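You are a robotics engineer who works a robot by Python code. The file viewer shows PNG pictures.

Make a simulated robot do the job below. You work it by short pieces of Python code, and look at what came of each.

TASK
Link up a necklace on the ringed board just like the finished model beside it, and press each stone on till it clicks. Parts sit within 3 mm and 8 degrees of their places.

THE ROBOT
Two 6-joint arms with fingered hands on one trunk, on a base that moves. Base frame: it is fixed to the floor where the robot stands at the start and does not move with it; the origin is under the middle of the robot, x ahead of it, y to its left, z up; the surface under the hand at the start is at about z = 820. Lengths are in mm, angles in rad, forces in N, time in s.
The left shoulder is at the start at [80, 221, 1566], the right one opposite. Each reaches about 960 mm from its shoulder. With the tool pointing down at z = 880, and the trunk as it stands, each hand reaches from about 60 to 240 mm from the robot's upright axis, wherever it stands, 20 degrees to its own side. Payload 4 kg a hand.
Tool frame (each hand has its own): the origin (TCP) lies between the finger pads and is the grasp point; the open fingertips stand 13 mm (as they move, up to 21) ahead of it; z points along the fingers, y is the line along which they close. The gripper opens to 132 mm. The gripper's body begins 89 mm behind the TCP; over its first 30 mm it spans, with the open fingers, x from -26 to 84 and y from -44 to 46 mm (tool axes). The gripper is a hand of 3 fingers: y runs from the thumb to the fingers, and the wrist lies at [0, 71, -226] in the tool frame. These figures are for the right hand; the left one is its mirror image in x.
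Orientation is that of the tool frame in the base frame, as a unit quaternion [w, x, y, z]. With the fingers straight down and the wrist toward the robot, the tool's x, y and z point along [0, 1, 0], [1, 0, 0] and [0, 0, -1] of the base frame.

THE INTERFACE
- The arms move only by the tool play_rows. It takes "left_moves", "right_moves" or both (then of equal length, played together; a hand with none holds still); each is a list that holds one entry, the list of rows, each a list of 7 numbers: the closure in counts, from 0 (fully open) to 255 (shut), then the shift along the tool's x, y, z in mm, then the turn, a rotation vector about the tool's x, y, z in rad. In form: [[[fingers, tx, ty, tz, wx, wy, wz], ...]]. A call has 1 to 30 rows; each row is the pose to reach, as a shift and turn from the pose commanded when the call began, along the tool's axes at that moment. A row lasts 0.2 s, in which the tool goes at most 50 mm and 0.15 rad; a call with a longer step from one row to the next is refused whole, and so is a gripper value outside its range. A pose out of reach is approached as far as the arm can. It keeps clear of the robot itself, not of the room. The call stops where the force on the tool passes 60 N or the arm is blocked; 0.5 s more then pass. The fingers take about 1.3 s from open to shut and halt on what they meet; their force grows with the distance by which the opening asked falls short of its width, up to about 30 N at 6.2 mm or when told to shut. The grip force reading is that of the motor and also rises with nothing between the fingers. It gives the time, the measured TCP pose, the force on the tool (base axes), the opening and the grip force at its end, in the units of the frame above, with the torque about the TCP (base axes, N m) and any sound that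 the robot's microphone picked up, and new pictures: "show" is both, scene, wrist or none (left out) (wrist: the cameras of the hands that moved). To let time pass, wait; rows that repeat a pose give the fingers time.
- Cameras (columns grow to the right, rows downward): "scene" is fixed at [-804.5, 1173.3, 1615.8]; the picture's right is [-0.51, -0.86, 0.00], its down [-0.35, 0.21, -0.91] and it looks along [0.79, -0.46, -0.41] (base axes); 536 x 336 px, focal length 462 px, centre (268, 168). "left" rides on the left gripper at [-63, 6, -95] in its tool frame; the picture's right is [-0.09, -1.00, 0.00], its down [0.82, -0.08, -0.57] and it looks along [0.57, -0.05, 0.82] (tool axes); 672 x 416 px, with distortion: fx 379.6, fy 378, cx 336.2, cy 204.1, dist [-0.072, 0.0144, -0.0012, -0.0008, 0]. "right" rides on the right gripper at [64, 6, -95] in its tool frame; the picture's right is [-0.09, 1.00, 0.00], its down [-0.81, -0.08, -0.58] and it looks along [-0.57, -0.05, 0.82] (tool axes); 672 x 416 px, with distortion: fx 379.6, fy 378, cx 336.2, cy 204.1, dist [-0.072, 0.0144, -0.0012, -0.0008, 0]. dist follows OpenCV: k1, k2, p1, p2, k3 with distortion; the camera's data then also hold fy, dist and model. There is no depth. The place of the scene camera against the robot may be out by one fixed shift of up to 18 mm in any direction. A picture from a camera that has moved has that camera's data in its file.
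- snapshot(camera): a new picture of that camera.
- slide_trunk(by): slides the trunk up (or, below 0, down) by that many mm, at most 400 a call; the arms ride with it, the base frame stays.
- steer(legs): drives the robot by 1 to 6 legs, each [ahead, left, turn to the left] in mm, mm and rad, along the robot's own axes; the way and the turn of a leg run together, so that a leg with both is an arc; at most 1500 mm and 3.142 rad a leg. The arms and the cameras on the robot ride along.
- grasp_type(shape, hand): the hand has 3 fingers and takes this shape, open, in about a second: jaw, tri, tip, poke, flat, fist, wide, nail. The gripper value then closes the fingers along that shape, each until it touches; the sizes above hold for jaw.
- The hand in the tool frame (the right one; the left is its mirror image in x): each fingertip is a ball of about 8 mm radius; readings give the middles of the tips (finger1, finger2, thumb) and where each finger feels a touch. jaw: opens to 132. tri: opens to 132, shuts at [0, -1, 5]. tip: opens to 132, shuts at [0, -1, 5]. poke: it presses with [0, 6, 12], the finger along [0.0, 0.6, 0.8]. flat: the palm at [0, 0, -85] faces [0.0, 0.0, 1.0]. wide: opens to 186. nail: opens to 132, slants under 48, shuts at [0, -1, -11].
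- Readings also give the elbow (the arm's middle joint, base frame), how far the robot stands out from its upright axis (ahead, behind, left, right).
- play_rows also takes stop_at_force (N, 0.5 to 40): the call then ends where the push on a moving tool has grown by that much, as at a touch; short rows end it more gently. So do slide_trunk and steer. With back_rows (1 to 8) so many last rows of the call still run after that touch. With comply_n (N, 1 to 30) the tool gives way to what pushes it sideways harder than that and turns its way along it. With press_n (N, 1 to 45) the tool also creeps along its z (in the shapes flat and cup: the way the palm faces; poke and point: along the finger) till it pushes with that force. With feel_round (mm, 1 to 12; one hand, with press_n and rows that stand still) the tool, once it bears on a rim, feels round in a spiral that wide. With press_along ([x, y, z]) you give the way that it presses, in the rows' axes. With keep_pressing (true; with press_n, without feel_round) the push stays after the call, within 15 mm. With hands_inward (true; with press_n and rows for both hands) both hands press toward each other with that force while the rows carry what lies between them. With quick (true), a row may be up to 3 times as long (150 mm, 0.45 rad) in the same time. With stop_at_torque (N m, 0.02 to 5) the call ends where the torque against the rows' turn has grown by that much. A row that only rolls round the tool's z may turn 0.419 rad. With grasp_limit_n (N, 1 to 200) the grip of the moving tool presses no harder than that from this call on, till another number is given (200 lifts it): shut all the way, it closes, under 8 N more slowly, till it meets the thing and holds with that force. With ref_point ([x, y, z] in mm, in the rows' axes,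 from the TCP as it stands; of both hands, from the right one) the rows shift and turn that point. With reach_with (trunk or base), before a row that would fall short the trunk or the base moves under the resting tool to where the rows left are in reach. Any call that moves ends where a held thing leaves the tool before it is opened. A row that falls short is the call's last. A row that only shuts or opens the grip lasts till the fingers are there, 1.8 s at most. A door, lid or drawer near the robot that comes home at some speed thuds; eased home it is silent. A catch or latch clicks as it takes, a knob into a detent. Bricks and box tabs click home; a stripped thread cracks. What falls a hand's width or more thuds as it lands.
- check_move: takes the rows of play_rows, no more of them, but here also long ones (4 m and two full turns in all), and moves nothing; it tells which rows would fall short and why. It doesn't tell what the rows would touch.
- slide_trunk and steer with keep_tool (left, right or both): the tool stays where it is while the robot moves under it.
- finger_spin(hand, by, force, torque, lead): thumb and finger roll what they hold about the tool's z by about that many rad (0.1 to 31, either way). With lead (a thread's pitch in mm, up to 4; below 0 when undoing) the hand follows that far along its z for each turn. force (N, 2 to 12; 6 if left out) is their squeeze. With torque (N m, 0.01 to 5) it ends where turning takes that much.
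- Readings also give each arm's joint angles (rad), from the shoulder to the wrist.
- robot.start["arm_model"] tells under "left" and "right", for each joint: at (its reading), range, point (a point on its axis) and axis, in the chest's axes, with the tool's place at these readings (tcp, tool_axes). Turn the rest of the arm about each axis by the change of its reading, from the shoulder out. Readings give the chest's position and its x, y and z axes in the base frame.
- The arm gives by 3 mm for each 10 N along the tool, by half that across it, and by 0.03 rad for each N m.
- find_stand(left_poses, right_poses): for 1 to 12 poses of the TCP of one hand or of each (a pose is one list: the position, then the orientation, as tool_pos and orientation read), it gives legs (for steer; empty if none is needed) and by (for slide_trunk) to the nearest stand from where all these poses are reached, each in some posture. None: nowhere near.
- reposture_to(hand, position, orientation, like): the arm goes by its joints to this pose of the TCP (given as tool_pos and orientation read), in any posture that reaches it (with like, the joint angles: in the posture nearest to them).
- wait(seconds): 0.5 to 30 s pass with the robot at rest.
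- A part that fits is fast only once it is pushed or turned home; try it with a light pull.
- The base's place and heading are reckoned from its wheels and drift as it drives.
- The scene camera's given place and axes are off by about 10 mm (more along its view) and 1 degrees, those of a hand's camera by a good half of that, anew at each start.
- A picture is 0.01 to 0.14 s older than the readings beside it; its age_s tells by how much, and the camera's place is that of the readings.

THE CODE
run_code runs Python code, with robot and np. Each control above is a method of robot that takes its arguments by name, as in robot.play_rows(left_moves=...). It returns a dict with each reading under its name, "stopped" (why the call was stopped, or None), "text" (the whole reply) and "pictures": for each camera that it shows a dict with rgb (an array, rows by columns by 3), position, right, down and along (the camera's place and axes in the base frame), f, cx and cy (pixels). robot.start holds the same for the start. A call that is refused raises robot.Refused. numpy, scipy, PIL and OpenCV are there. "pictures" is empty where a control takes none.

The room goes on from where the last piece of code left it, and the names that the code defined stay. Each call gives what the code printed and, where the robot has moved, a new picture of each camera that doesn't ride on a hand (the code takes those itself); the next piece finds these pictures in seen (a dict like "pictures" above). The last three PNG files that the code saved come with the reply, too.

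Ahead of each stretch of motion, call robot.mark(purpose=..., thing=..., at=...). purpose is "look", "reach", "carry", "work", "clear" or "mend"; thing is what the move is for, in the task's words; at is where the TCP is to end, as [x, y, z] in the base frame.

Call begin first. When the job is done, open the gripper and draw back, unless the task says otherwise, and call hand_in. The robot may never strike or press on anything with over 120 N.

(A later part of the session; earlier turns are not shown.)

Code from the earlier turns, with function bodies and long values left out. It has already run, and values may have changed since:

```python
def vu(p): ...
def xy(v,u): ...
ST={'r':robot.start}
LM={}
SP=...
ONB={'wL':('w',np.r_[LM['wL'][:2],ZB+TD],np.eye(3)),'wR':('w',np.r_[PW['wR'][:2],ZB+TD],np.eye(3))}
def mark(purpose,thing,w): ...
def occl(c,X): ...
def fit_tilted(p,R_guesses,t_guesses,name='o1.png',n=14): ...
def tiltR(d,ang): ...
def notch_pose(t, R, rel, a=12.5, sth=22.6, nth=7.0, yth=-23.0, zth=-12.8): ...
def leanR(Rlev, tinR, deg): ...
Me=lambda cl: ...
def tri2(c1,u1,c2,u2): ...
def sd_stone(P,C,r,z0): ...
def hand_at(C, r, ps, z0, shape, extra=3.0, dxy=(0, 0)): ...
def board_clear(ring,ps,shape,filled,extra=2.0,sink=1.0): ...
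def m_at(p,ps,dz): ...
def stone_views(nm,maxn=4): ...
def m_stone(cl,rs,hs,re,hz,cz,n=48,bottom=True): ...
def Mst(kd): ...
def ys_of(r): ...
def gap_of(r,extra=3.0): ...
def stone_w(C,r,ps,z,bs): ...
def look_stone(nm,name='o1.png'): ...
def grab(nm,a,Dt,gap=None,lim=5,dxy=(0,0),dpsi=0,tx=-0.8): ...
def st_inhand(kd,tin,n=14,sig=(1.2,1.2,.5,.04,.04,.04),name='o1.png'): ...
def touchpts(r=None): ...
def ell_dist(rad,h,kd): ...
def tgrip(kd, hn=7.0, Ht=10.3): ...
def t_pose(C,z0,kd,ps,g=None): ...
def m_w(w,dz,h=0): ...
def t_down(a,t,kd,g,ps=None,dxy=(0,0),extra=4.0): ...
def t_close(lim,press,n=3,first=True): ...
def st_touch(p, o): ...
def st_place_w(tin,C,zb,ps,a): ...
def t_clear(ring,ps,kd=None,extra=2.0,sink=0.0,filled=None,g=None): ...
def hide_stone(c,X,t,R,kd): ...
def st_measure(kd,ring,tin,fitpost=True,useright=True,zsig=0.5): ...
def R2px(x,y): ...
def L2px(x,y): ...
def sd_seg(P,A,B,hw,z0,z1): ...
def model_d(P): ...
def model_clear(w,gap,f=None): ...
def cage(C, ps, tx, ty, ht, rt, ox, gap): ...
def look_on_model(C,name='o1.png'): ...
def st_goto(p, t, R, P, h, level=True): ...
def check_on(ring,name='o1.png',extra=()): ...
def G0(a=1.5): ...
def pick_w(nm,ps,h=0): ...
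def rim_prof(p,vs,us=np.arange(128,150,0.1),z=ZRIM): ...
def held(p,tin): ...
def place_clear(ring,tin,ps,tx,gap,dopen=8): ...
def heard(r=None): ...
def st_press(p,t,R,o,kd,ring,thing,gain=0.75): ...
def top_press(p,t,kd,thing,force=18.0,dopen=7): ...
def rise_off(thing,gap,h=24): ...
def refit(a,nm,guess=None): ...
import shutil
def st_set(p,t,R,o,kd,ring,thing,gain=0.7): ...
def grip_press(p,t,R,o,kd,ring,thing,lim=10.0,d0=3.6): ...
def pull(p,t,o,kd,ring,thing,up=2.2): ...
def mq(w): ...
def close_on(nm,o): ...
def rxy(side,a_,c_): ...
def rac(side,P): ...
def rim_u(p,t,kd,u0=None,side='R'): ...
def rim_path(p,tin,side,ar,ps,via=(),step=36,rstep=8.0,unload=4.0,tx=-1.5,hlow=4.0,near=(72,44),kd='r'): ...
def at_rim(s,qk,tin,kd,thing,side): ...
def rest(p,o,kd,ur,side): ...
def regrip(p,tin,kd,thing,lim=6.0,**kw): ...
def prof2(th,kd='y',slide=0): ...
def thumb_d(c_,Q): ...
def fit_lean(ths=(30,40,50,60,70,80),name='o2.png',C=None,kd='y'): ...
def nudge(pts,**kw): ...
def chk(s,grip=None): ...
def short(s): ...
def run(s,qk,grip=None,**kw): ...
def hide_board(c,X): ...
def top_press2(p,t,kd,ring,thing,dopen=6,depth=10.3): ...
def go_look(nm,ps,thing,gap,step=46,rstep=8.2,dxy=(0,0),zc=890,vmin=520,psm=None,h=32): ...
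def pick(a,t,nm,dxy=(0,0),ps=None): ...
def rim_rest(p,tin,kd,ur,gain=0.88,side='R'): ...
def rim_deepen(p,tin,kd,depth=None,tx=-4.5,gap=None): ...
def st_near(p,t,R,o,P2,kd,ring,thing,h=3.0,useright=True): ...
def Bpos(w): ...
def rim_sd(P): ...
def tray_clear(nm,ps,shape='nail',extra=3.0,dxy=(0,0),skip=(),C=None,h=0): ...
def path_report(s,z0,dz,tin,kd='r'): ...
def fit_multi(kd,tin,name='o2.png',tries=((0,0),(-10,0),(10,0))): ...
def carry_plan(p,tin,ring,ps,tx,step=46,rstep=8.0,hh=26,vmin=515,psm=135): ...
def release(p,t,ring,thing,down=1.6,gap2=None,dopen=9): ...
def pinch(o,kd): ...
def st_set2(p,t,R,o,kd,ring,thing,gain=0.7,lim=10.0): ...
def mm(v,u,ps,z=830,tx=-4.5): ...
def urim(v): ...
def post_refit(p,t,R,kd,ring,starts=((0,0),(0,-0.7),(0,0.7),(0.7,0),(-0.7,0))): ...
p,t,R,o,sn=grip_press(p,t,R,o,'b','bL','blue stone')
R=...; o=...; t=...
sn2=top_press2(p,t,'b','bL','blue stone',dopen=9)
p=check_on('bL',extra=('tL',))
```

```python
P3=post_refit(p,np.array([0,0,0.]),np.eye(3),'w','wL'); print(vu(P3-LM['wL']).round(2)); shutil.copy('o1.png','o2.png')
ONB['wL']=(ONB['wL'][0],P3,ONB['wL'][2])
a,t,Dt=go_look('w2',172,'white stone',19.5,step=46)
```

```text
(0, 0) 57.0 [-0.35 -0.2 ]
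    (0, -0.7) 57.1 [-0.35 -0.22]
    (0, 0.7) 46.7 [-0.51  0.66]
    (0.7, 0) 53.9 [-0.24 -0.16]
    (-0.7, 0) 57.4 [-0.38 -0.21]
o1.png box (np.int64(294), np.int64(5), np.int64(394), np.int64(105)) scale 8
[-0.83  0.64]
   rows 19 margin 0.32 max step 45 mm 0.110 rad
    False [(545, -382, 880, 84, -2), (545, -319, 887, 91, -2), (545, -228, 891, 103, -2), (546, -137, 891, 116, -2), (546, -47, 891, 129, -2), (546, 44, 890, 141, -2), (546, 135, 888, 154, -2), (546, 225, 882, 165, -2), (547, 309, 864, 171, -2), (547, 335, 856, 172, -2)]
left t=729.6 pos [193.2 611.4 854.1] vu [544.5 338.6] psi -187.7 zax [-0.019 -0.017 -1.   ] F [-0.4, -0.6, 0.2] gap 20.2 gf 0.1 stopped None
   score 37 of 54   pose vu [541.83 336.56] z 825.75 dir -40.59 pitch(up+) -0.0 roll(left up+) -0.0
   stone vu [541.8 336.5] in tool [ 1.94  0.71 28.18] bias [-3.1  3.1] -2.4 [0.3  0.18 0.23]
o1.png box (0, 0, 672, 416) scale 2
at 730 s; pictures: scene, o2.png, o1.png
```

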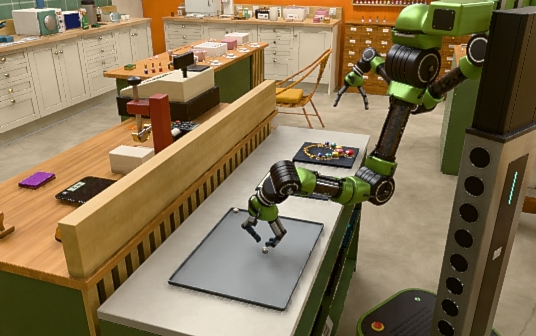

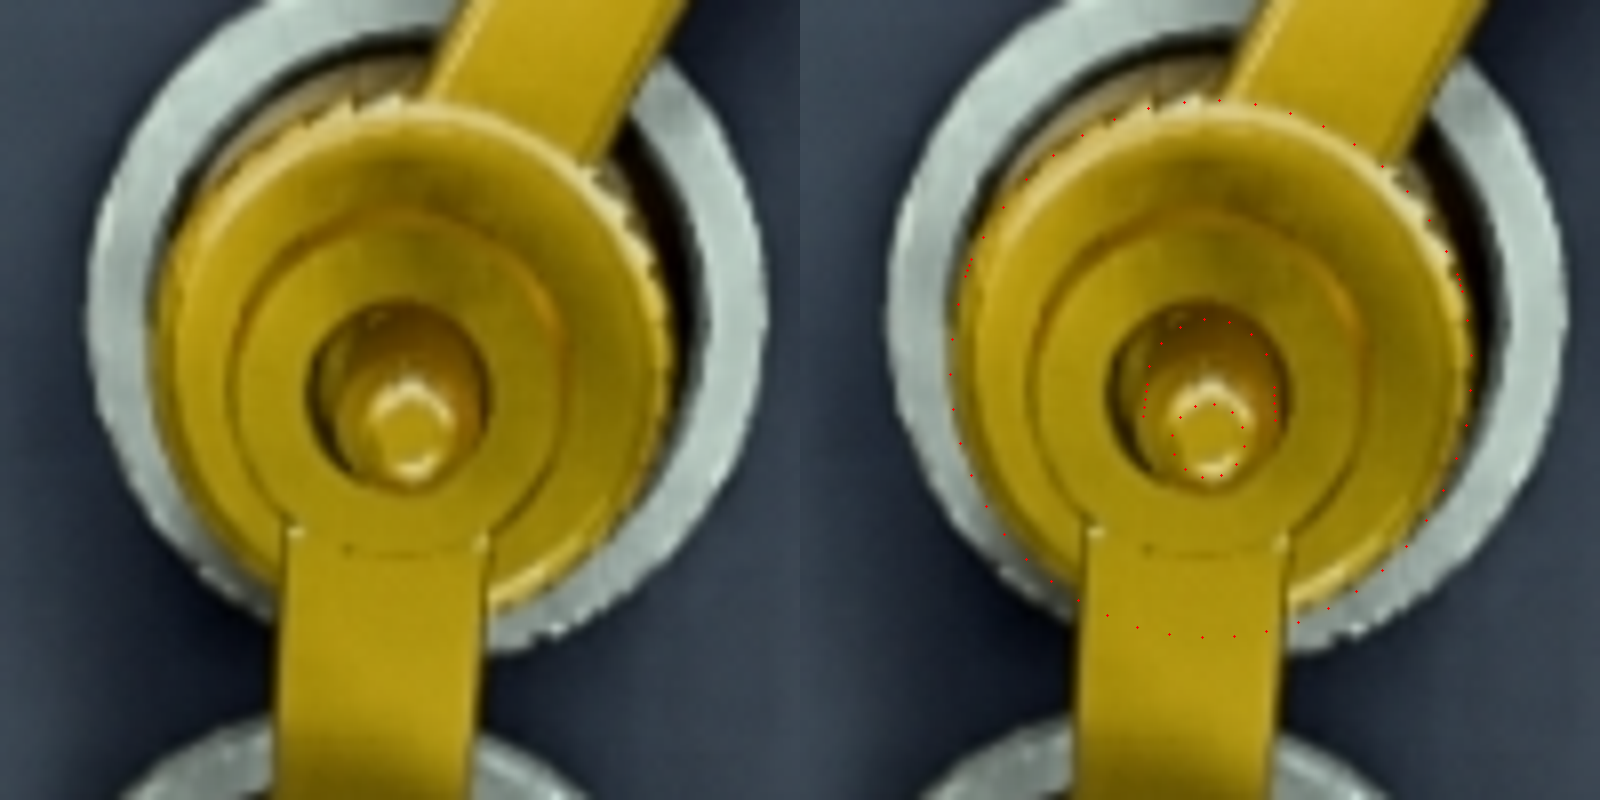

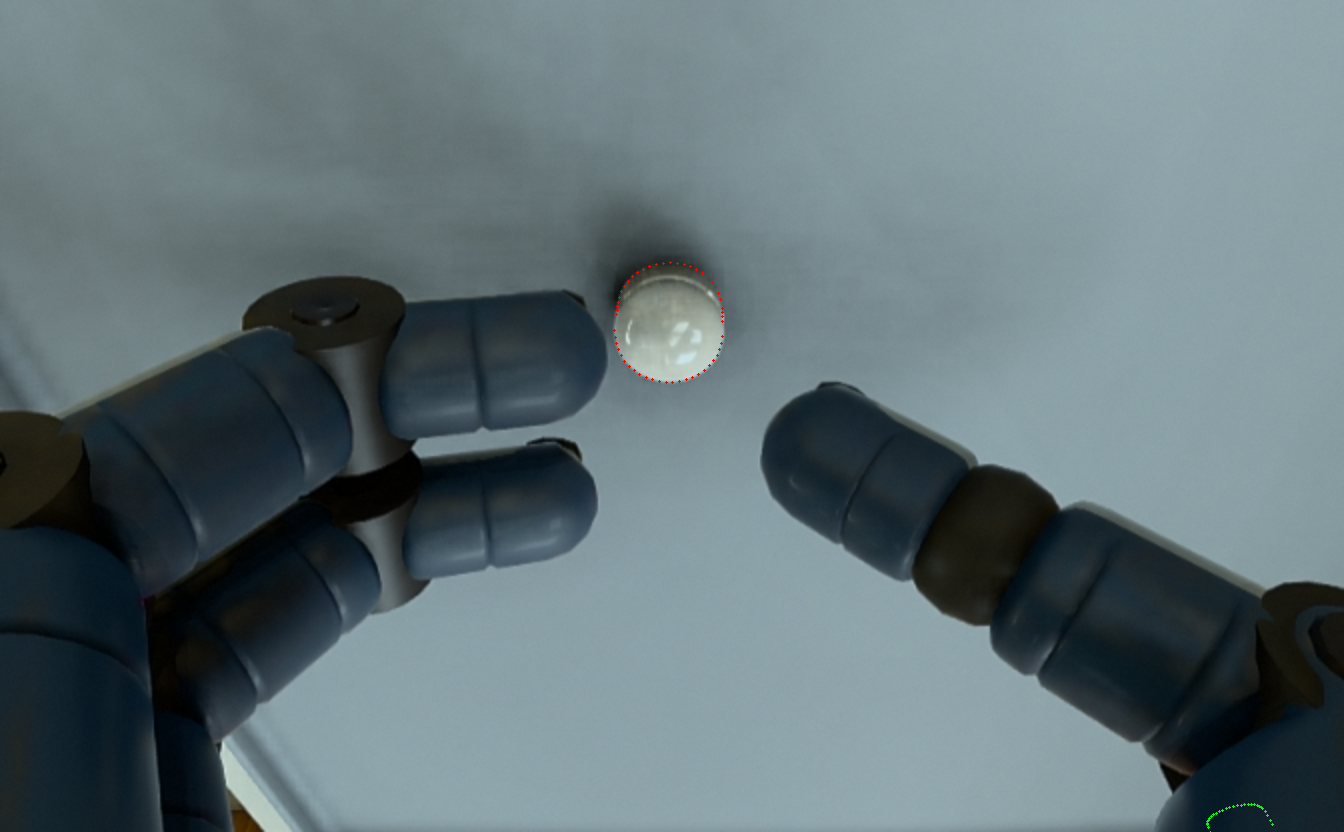

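```python
p,o=pick(a,t,'w2'); tin=o; print(ST['r']['left_fingertips'])
```

```text
left t=732.1 pos [193.  606.6 824.3] vu [541.2 335.1] psi -187.7 zax [-0.019 -0.017 -1.   ] F [-0.4, 0.3, 0.4] gap 20.0 gf 0.1 stopped stopped in row 10 (left hand): the force on the tool changed by as much as was asked; the commanded pose now lies on the row's line, as far along as the tool got
   >> left_touch: [-, -, [-3.1, -17.7, -1.0]]
   scores [43, 39] in tool [-1.63 -0.16 -2.41] axis in tool [0.3 1.3] world vu [541.3 337.1] z 826.4 tilt 0.1
o1.png box (268, 134, 407, 279) scale 4
   touch (r,h) [None, None, (17.6, -1.8)] pads [(20.6, 9.0), (22.7, 9.1), (19.5, 8.9)]
left t=733.9 pos [190.8 608.7 823.7] vu [540.9 338.1] psi -187.7 zax [-0.019 -0.017 -1.   ] F [0.5, 0.5, 4.0] gap 9.2 gf 3.1 stopped None
   >> left_touch: [[-6.6, 8.4, -9.3], [7.0, 8.2, -8.5], [-1.4, -8.8, -6.6]]
left t=734.9 pos [191.5 608.4 823. ] vu [541.3 337.4] psi -187.7 zax [-0.016 -0.012 -1.   ] F [-0.1, 0.9, 9.7] gap 9.4 gf 4.8 stopped None
   >> left_touch: [[-5.9, 7.2, -8.2], [7.1, 7.8, -6.7], [0.0, -7.9, -7.7]]
[[-12.1, 12.2, -11.0], [12.5, 12.4, -11.6], [0.2, -13.0, -13.1]] [0.42, 0.74, 6.74]
   scores [27, 22] in tool [ 0.01  1.61 -3.23] axis in tool [0.3 1.4] world vu [539.1 336.9] z 826.4 tilt 0.3
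o2.png box (260, 140, 399, 286) scale 4
   touch (r,h) [(8.1, 5.1), (9.3, 3.7), (9.6, 4.2)] pads [(16.0, 8.0), (16.3, 8.7), (14.9, 9.5)]
[[-12.1, 12.2, -11.0], [12.5, 12.4, -11.6], [0.2, -13.0, -13.1]]
at 735 s; pictures: scene, o1.png, o2.png
```

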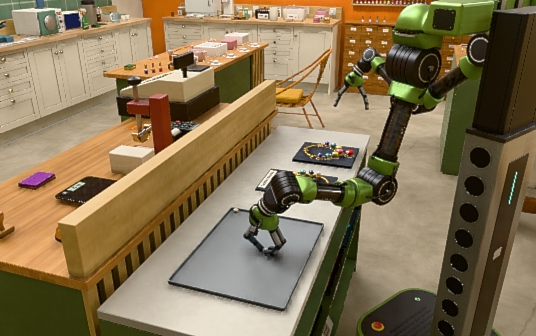

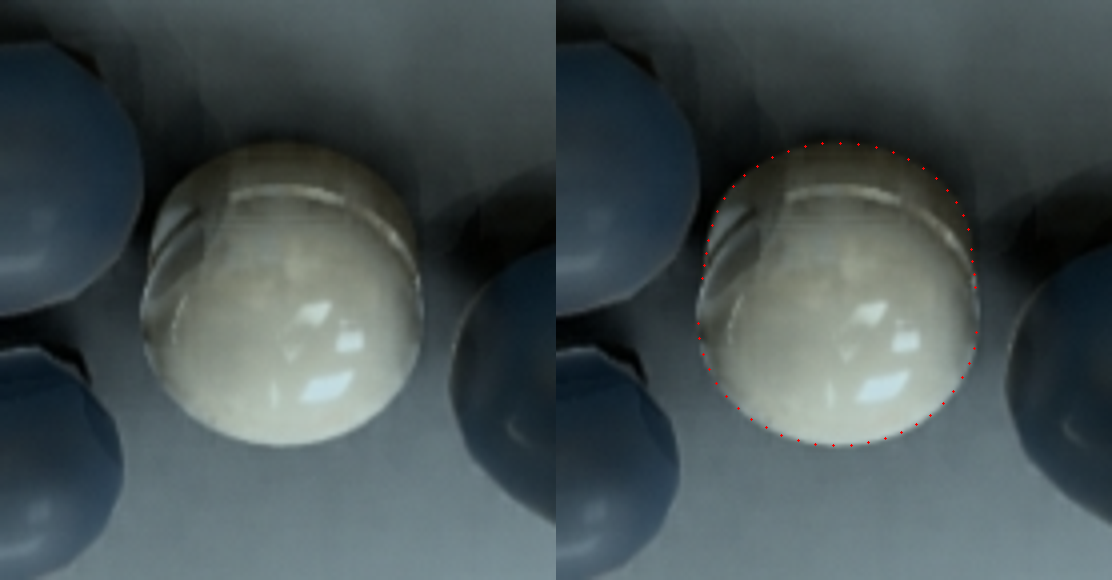

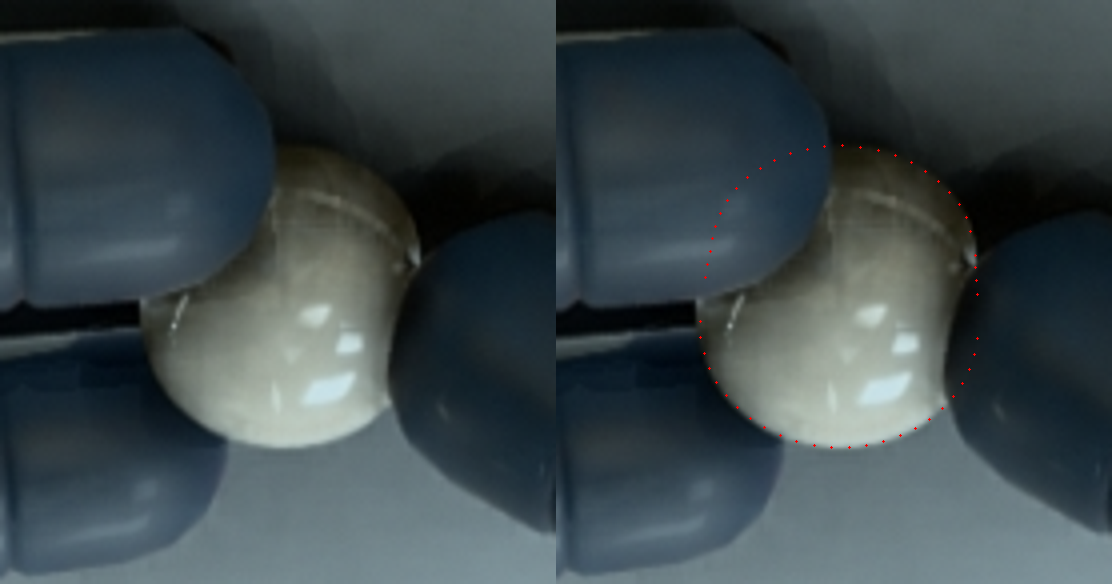

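```python
SP.pop('w2'); tin=(np.array([0.0,1.5,-2.8]),o[1])
s,qk=rim_path(p,tin,'N',275,180,step=34,kd='w',near=(66,40),unload=4.5,hlow=5.0)
p,o,ur=at_rim(s,qk,(tin[0]+[0,0,0.4],tin[1]),'w','white stone','N')
```

```text
rows 7 margin 0.27 max step 30 mm 0.035 rad
    [(545, 335, 3.5, 172), (545, 335, 5.0, 172), (525, 325, 5.0, 174), (498, 313, 5.0, 176), (471, 300, 8.8, 178), (444, 288, 12.9, 179), (421, 277, 12.8, 180), (417, 275, 12.8, 180)] least clearance (199.9, 'w1') rim 5.8
left t=737.7 pos [133.9 476.5 836.5] vu [411.7 274.7] psi -179.9 zax [-0.019 -0.022 -1.   ] F [0.4, 0.1, 0.1] gap 8.5 gf 4.7 stopped None
   >> left_touch: [[-7.0, 7.0, -8.3], [6.8, 7.9, -5.9], [1.0, -6.8, -8.9]]
   scores [29, 24, 24, 23] in tool [-0.32  1.39 -2.12] axis in tool [0.3 1.4] world vu [410.3 275.3] z 838.4 tilt 0.2
o1.png box (261, 137, 400, 282) scale 4
   touch (r,h) [(8.7, 6.3), (9.6, 4.0), (8.5, 6.6)] pads [(15.9, 9.1), (17.3, 7.1), (14.8, 9.2)]
   rim middle 411.75 n 16 of 16 res 0.45; stone - rim -1.46; base over rim 3.9
o3.png box (236, 20, 436, 396) scale 2
at 738 s; pictures: scene, o1.png, o3.png
```

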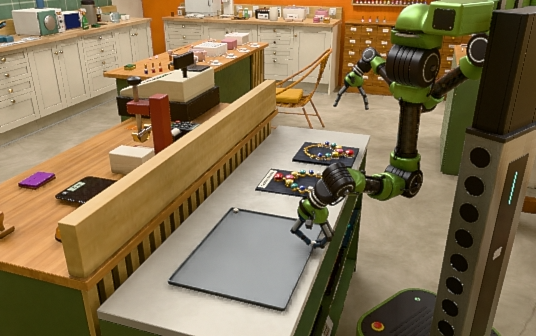

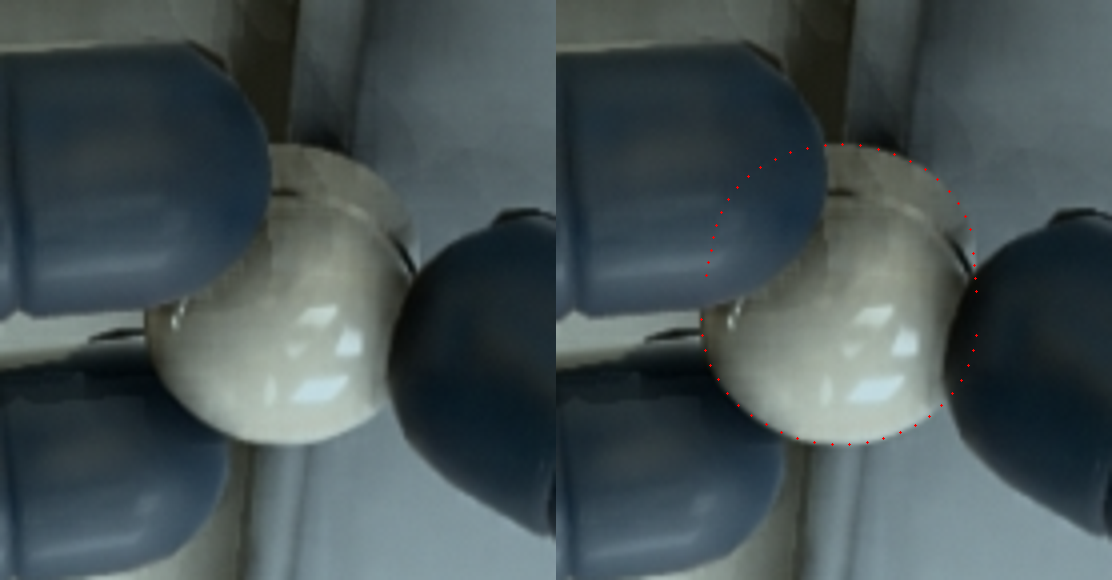

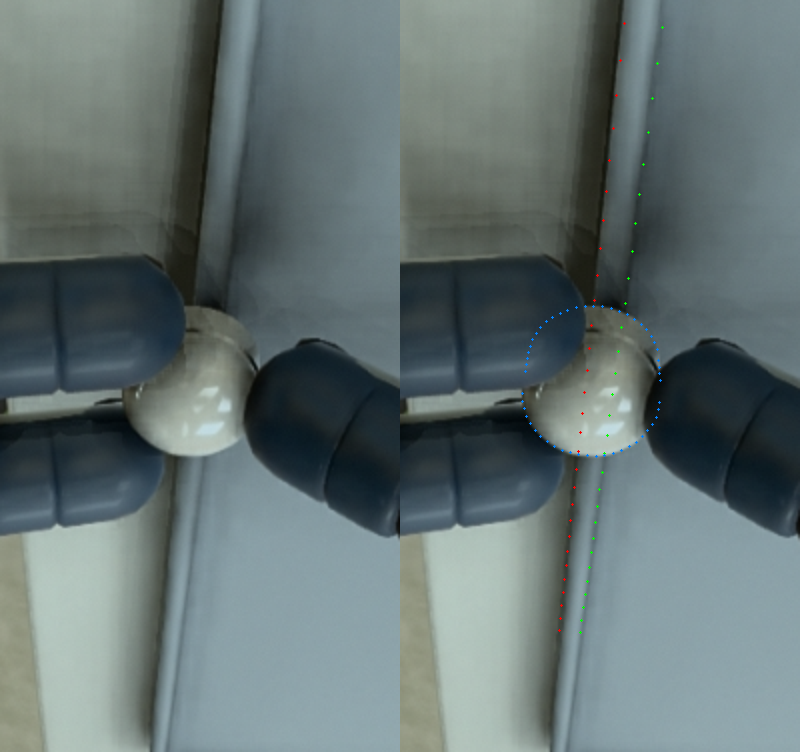

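```python
p,o,ur=rest(p,o,'w',ur,'N')
```

```text
left t=739.0 pos [134.9 479.3 833.3] vu [414.3 276.2] psi -179.9 zax [-0.017 -0.023 -1.   ] F [0.3, 1.7, 0.0] gap 8.5 gf 4.7 stopped stopped in row 4 (left hand): the force on the tool changed by as much as was asked; the commanded pose now lies on the row's line, as far along as the tool got
   >> left_touch: [[-7.0, 6.4, -8.4], [7.5, 7.3, -6.6], [1.2, -6.4, -8.3]]
   scores [29, 25, 26, 25] in tool [-0.3   1.34 -2.23] axis in tool [0.3 1.4] world vu [412.6 276.8] z 834.9 tilt 0.3
o2.png box (262, 137, 400, 282) scale 4
   touch (r,h) [(8.3, 6.3), (9.7, 4.5), (8.0, 5.9)] pads [(15.9, 9.0), (16.2, 8.9), (14.8, 9.1)]
   rim middle 413.13 n 14 of 14 res 0.35; stone - rim -0.51; base over rim 0.4
o3.png box (236, 20, 436, 396) scale 2
at 739 s; pictures: scene, o2.png, o3.png
```

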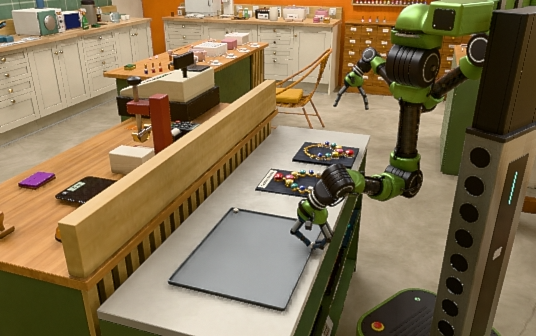

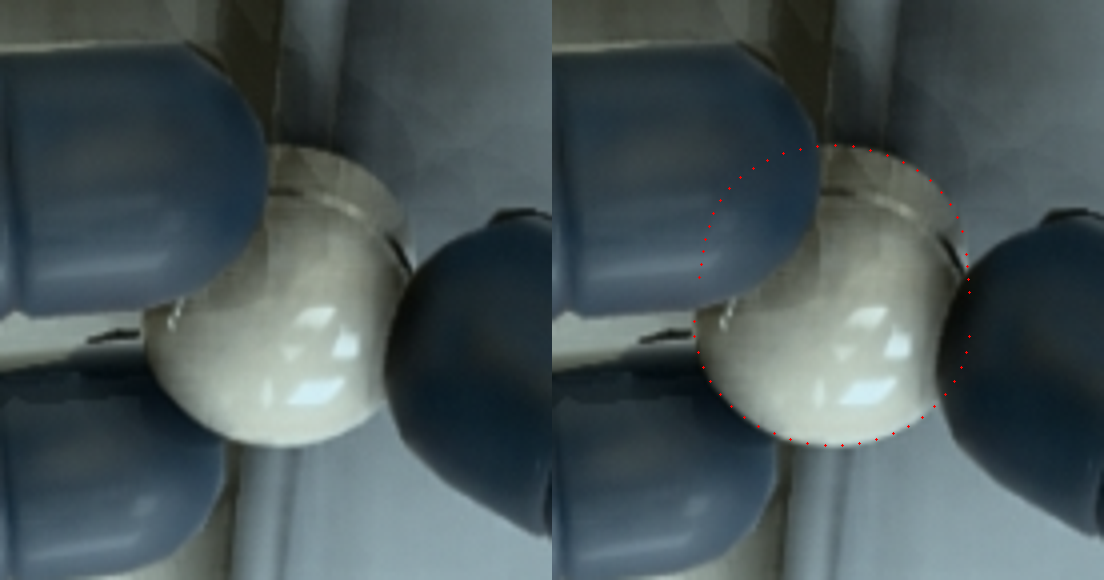

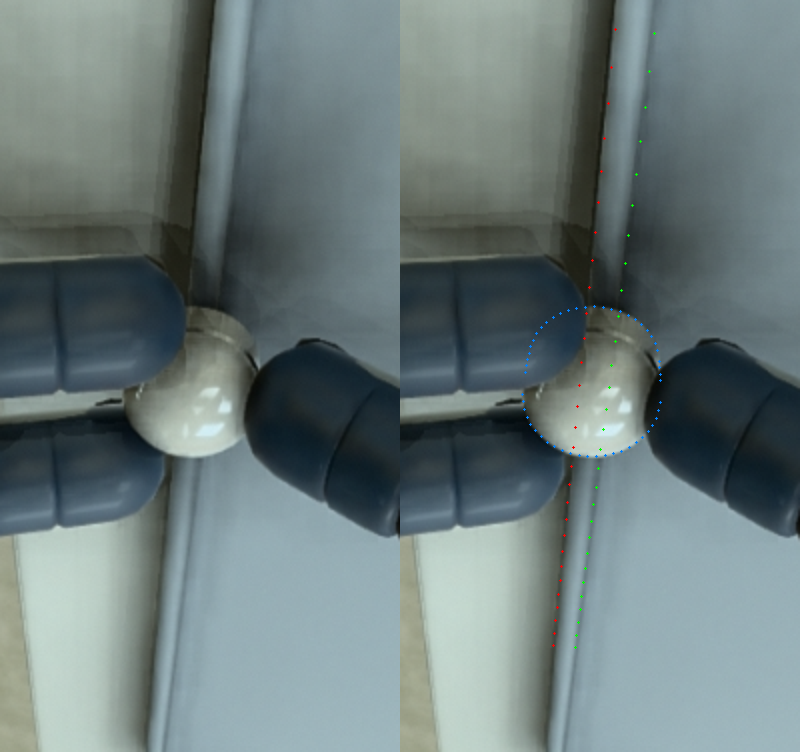

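```python
p,o,ok=regrip(p,o,'w','white stone',depth=4.7); print(ok)
for ps in (50,60,70,80,90,100): print(ps,place_clear('wR',o,ps,-4.5,ST['r']['left_finger_gap'],dopen=9))
```

```text
depth 4.7
left t=741.3 pos [133.8 479.4 828.3] vu [413.5 277. ] psi -179.6 zax [-0.055 -0.054 -0.997] F [1.1, -0.3, 0.4] gap 15.3 gf 0.0 stopped None
   scores [45, 40, 39, 40] in tool [-0.77  1.82 -6.76] axis in tool [0.2 4.4] world vu [412.1 277.4] z 834.7 tilt 0.0
o2.png box (256, 145, 399, 293) scale 4
   touch (r,h) [None, None, None] pads [(18.1, 6.2), (18.3, 3.8), (19.5, 4.0)]
left t=742.3 pos [133.9 479.7 828.4] vu [413.8 277.2] psi -179.6 zax [-0.055 -0.054 -0.997] F [0.5, -0.1, -0.7] gap 7.9 gf 5.9 stopped None
   >> left_touch: [[-7.2, 7.6, -12.2], [7.1, 8.3, -12.2], [0.5, -6.1, -12.8]]
   scores [32, 29, 26, 29] in tool [-0.46  1.37 -7.88] axis in tool [0.2 4.4] world vu [413.1 277.1] z 835.9 tilt 0.1
o2.png box (258, 149, 401, 297) scale 4
   touch (r,h) [(8.9, 4.8), (10.0, 4.9), (7.9, 4.3)] pads [(14.5, 3.2), (16.1, 4.2), (15.3, 3.4)]
True
50 ([('bR', -1.1), ('SbR', 1.2)], 0.18, 0.24)
60 ([('bR', 0.2), ('bR', 3.2)], 0.22, 0.28)
70 ([('bR', 0.4), ('bR', 3.3)], 0.26, 0.31)
80 ([('bR', 0.5), ('bR', 3.5)], 0.29, 0.33)
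90 ([('bR', 0.2), ('bR', 3.6)], 0.31, 0.35)
100 ([('bR', -1.5), ('bR', 2.4)], 0.33, 0.36)
at 742 s; pictures: scene, o1.png, o2.png
```

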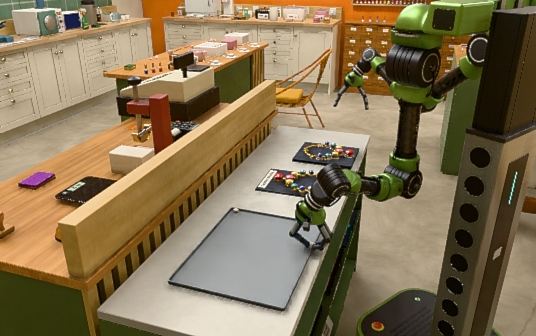

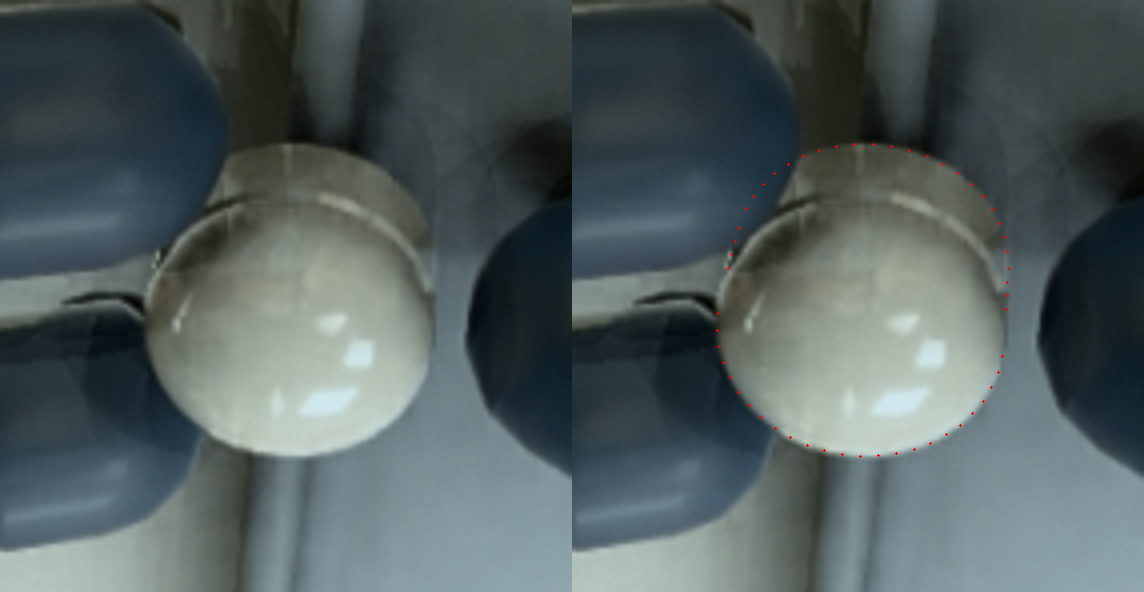

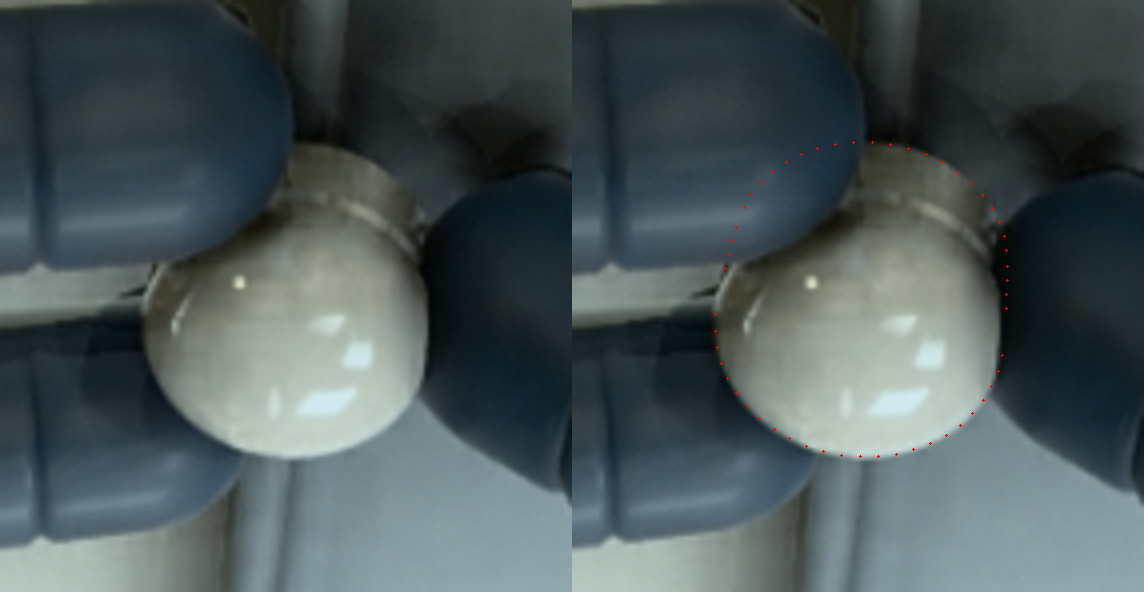

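```python
tin=(np.array([-0.5,1.4,-7.6]),o[1])
s,qk,wh=carry_plan(p,tin,'wR',78,-4.5,vmin=520)
sh=short(s); print(sh)
if sh is None:
    mark('carry','white stone',wh-[0,0,31,0,0,0]); r=run(s,qk)
    p,t,R,o,P2=st_measure('w','wR',tin,useright=False); shutil.copy('o1.png','o2.png')
    P3=post_refit(p,t,R,'w','wR'); print(vu(P3-LM['wR']).round(2),vu(t-P3).round(2))
```

```text
rows 22 margin 0.29 max step 44 mm 0.131 rad
    [(418, 275, 834, 180), (437, 230, 858, 172), (471, 148, 866, 157), (505, 66, 874, 142), (525, -20, 878, 130), (534, -108, 878, 121), (543, -197, 878, 112), (551, -285, 878, 103), (560, -374, 878, 94), (569, -462, 876, 85), (575, -524, 874, 78)] model clearance 24.1
None
left t=747.9 pos [778.2 -22.7 874.3] vu [ 576.2 -523.5] psi 78.4 zax [-0.035  0.073 -0.997] F [-0.1, -1.3, -0.1] gap 7.1 gf 4.0 stopped None
   >> left_touch: [[-6.4, 7.4, -12.1], [6.2, 7.0, -11.1], [0.0, -5.7, -11.4]]
   score 30 of 54   pose vu [ 576.21 -523.46] z 881.17 dir -142.75 pitch(up+) -0.3 roll(left up+) 0.2
   in tool [-0.76  0.96 -7.57] axis in tool (deg) [0.1 4.4] px [331.6 227.4]
   coarse score 151 of 194 true-read [-0.29  2.32] -0.63
   joint: inliers [(30, 31), (162, 189), (12, 12), (0, 0)] tip res [] d [-0.03  0.03 -0.05] din [-0.   -0.01 -0.  ] [ 0. -0. -0.] scale -0.0000
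   pose vu [ 575.92 -521.1 ] z 880.49 dir -142.78 pitch(up+) -0.2 roll(left up+) 0.2
   post refit moves [0.39 0.36] score 49 of 85 post - ring [0.26 0.62]
   stone - post [-1.37  2.43] bottom over tip 26.59 over seat 32.79 bias [-0.54  6.91] -0.97
o1.png box (250, 96, 424, 281) scale 4
    (0, 0) 49.1 [0.39 0.36]
    (0, -0.7) 36.6 [-0.55 -0.58]
    (0, 0.7) 48.5 [0.36 0.39]
    (0.7, 0) 49.4 [0.41 0.36]
    (-0.7, 0) 48.9 [0.2  0.37]
o1.png box (np.int64(299), np.int64(99), np.int64(399), np.int64(199)) scale 8
[0.29 0.62] [-1.39  2.44]
at 748 s; pictures: scene, o2.png, o1.png
```

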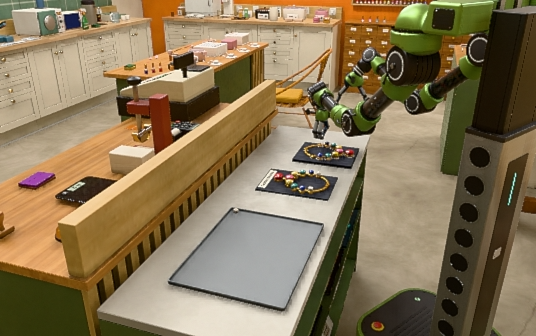

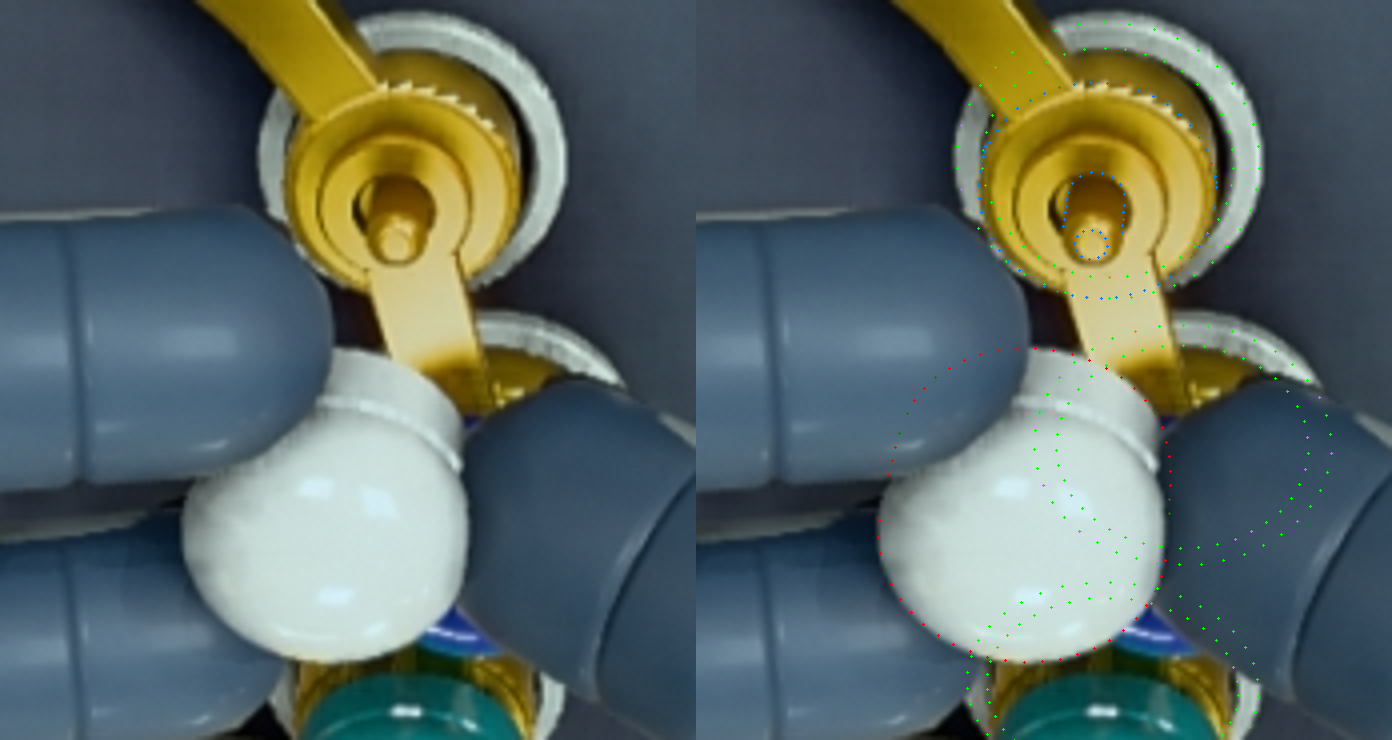

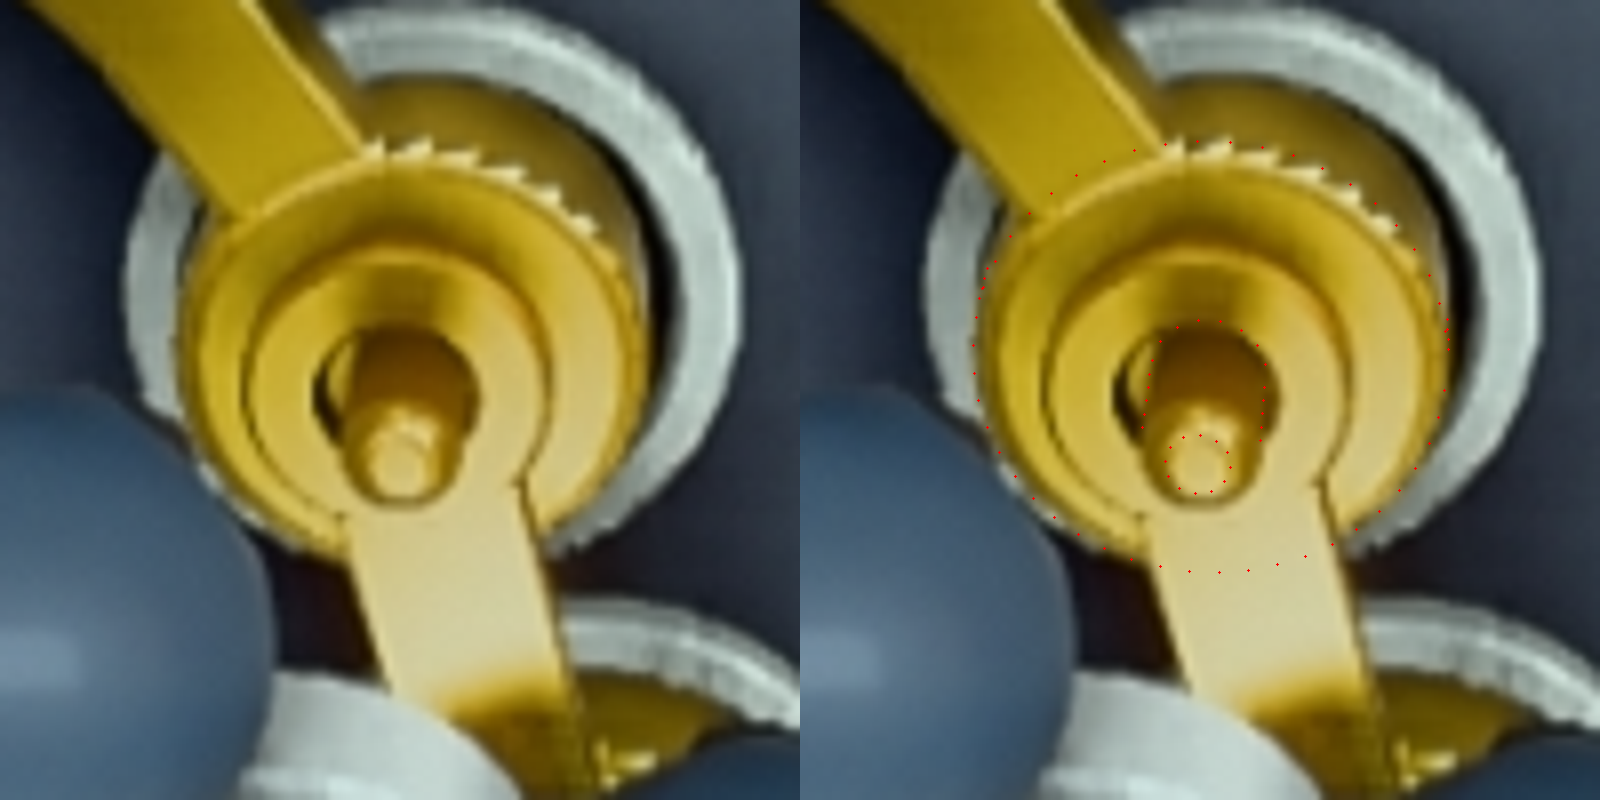

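```python
P3=P3+np.r_[xy(-0.1,-0.12),0]; ONB['wR']=(ONB['wR'][0],P3,ONB['wR'][2])
p,t,R,o,P2=st_near(p,t,R,o,P3,'w','wR','white stone',useright=False); st_touch(p,o)
```

```text
left t=749.2 pos [781.1 -23.9 851.2] vu [ 577.6 -526.3] psi 78.3 zax [-0.035  0.073 -0.997] F [-0.1, -0.8, 0.3] gap 7.1 gf 4.8 stopped None
   >> left_touch: [[-7.2, 6.7, -11.9], [7.2, 6.9, -11.1], [0.2, -6.6, -12.0]]
   score 29 of 54   pose vu [ 577.96 -525.95] z 858.22 dir -142.78 pitch(up+) -0.4 roll(left up+) 0.1
   in tool [-0.72  0.96 -7.54] axis in tool (deg) [0.1 4.4] px [331.6 227.5]
   coarse score 162 of 213 true-read [-0.17  2.27] 0.19
   joint: inliers [(30, 30), (167, 209), (14, 14), (0, 0)] tip res [] d [-0.07  0.08 -0.08] din [0.01 0.   0.01] [-0.  0.  0.] scale 0.0000
   pose vu [ 577.79 -523.58] z 858.32 dir -142.77 pitch(up+) -0.3 roll(left up+) 0.1
   stone - post [0.57 0.08] bottom over tip 4.42 over seat 10.62 bias [0.09 6.99] 0.49
o1.png box (250, 134, 417, 281) scale 4
   touch (r,h) [(8.4, 4.8), (9.7, 4.0), (7.9, 3.9)] pads [(14.5, 3.6), (16.5, 4.5), (14.9, 3.8)]
at 749 s; pictures: scene, o1.png
```

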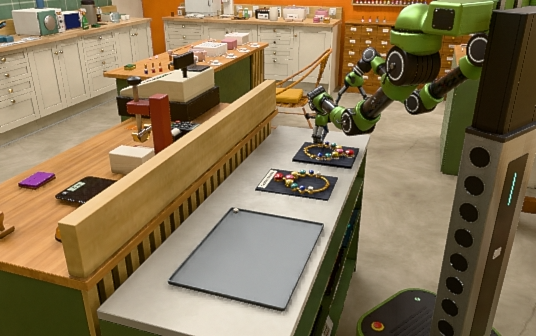

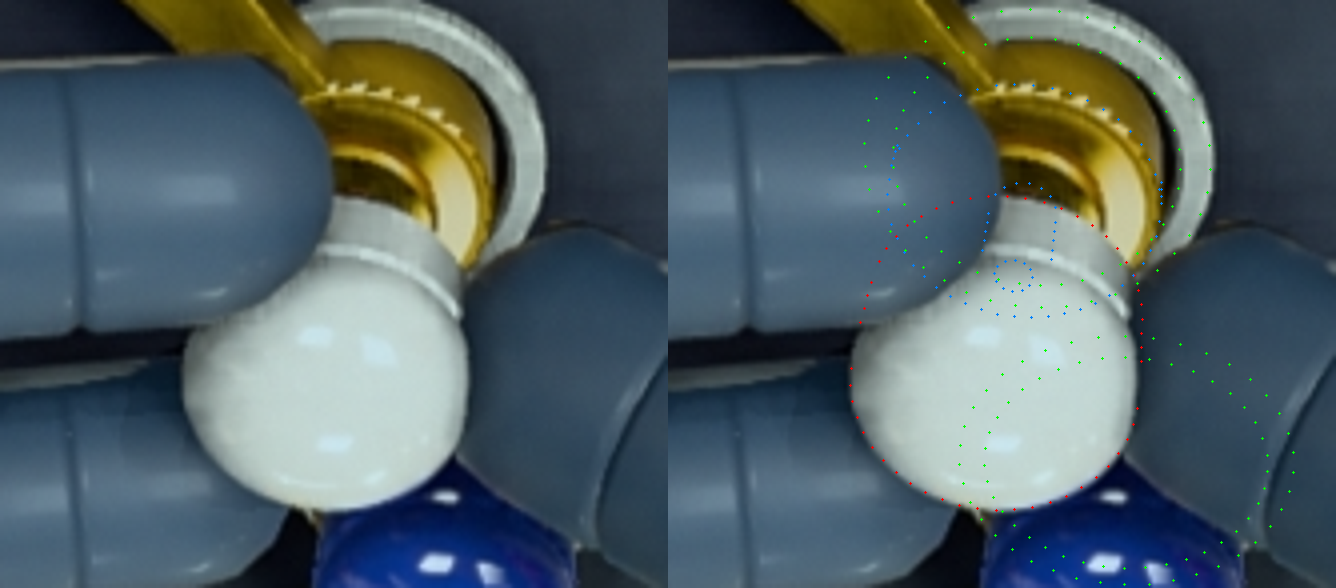

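```python
p,t,R,o=st_set2(p,t,R,o,'w','wR','white stone',lim=7.0,gain=0.8)
```

```text
left t=751.6 pos [782.4 -25.4 840.9] vu [ 577.6 -528.3] psi 78.4 zax [-0.035  0.073 -0.997] F [-0.8, 0.4, 2.7] gap 8.3 gf 7.2 stopped None
   >> left_touch: [[-6.4, 6.9, -12.2], [8.1, 7.1, -10.1], [0.3, -6.3, -12.9]]
   score 28 of 54   pose vu [ 577.54 -527.68] z 849.09 dir -142.72 pitch(up+) -0.0 roll(left up+) 0.4
   in tool [-0.41  1.13 -8.15] axis in tool (deg) [0.  4.8] px [330.5 229.9]
   coarse score 156 of 206 true-read [0.07 3.1 ] 0.34
   joint: inliers [(31, 31), (164, 203), (11, 12), (0, 0)] tip res [] d [-0.09 -0.   -0.04] din [-0.07  0.01 -0.1 ] [0.1 0.1 0. ] scale 0.0000
   pose vu [ 577.61 -524.53] z 849.49 dir -142.85 pitch(up+) 0.2 roll(left up+) 0.4
   stone - post [ 0.4  -0.87] bottom over tip -4.41 over seat 1.79 bias [0.58 5.91] 1.64
o1.png box (248, 152, 413, 283) scale 4
   touch (r,h) [(8.0, 4.4), (10.4, 2.3), (7.9, 4.0)] pads [(14.6, 3.0), (16.3, 3.9), (14.3, 3.2)]
IN snap False
at 752 s; pictures: scene, o3.png, o1.png
```

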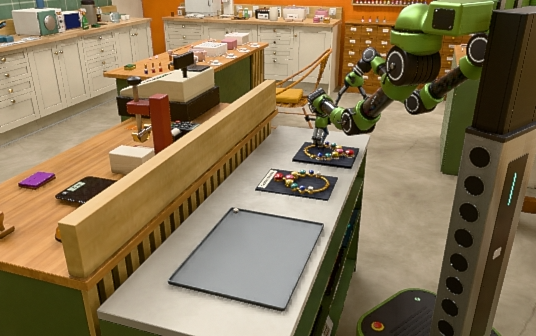

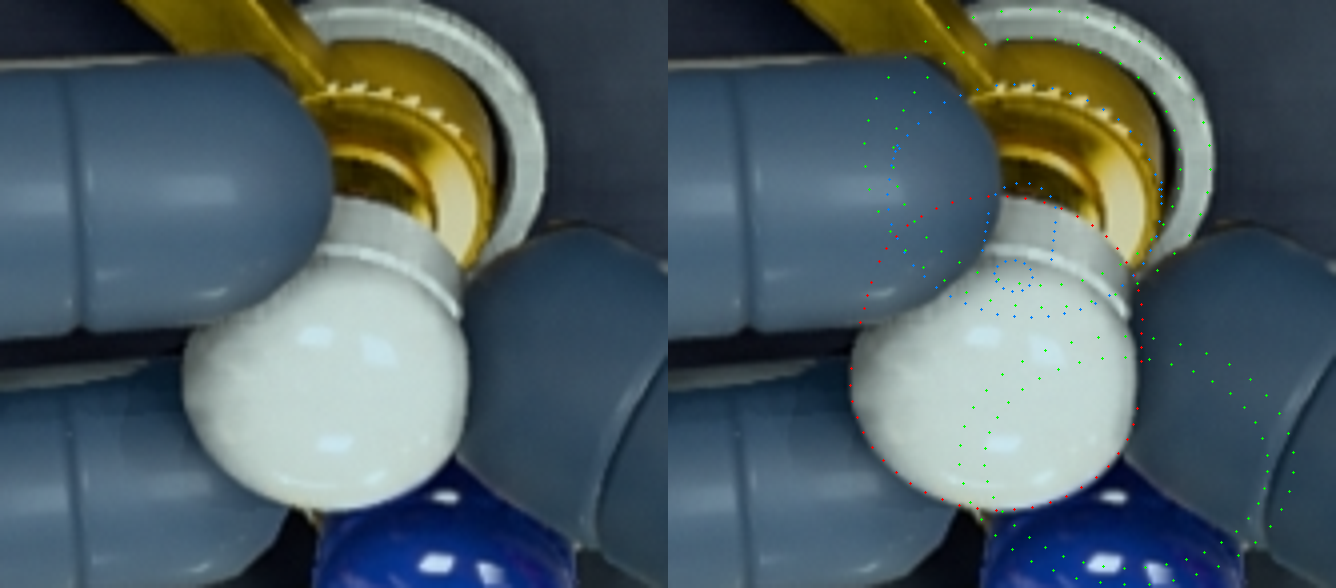

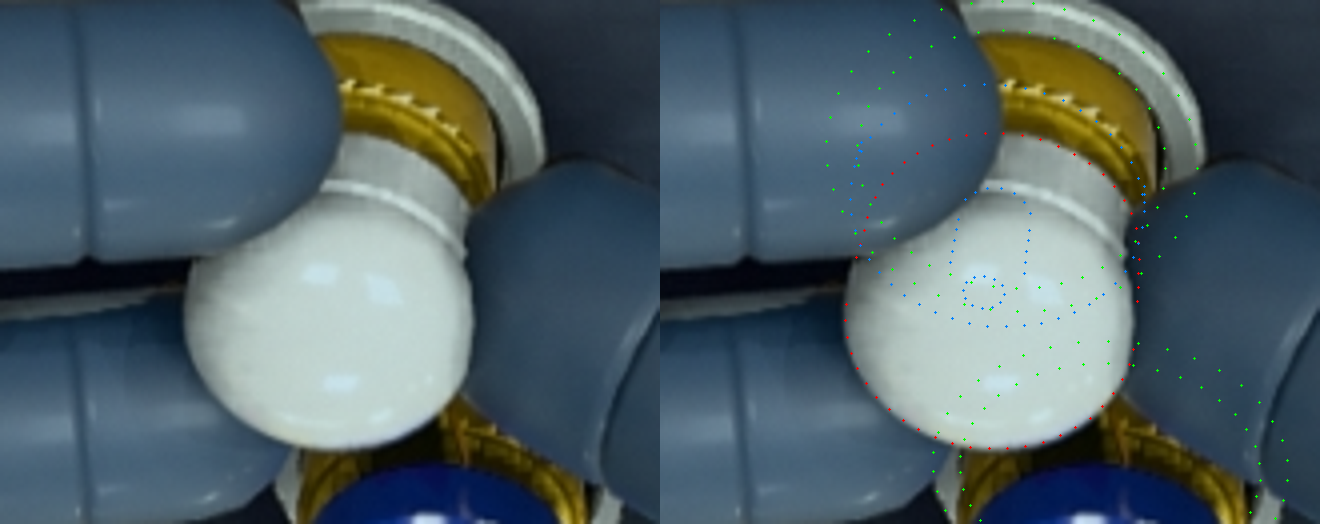

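```python
t[2]=849.4; sn2=top_press2(p,t,'w','wR','white stone',dopen=9); print('snap by top press',sn2)
```

```text
left t=755.1 pos [782.  -22.4 861.7] vu [ 579.3 -525.8] psi 78.4 zax [-0.01   0.024 -1.   ] F [1.1, -0.2, 0.1] gap 0.0 gf 10.3 stopped None
   coarse score 126 of 167 true-read [-0.3   2.72] -1.26
   score 8 of 54   pose vu [ 578.01 -524.32] z 849.07 dir -40.59 pitch(up+) -0.1 roll(left up+) -0.3
   top in tool [ 0.1 -0.8 -1.9]
o1.png box (200, 60, 470, 330) scale 2
left t=756.8 pos [783.1 -26.  855.9] vu [ 577.8 -529.2] psi 78.3 zax [-0.006  0.025 -1.   ] F [1.4, -2.1, 8.5] gap 0.0 gf 9.7 stopped None
   >> left_touch: [-, -, [0.6, -0.2, -7.8]]
   >> heard: snap
snap by top press True
at 757 s; pictures: scene, o1.png
```

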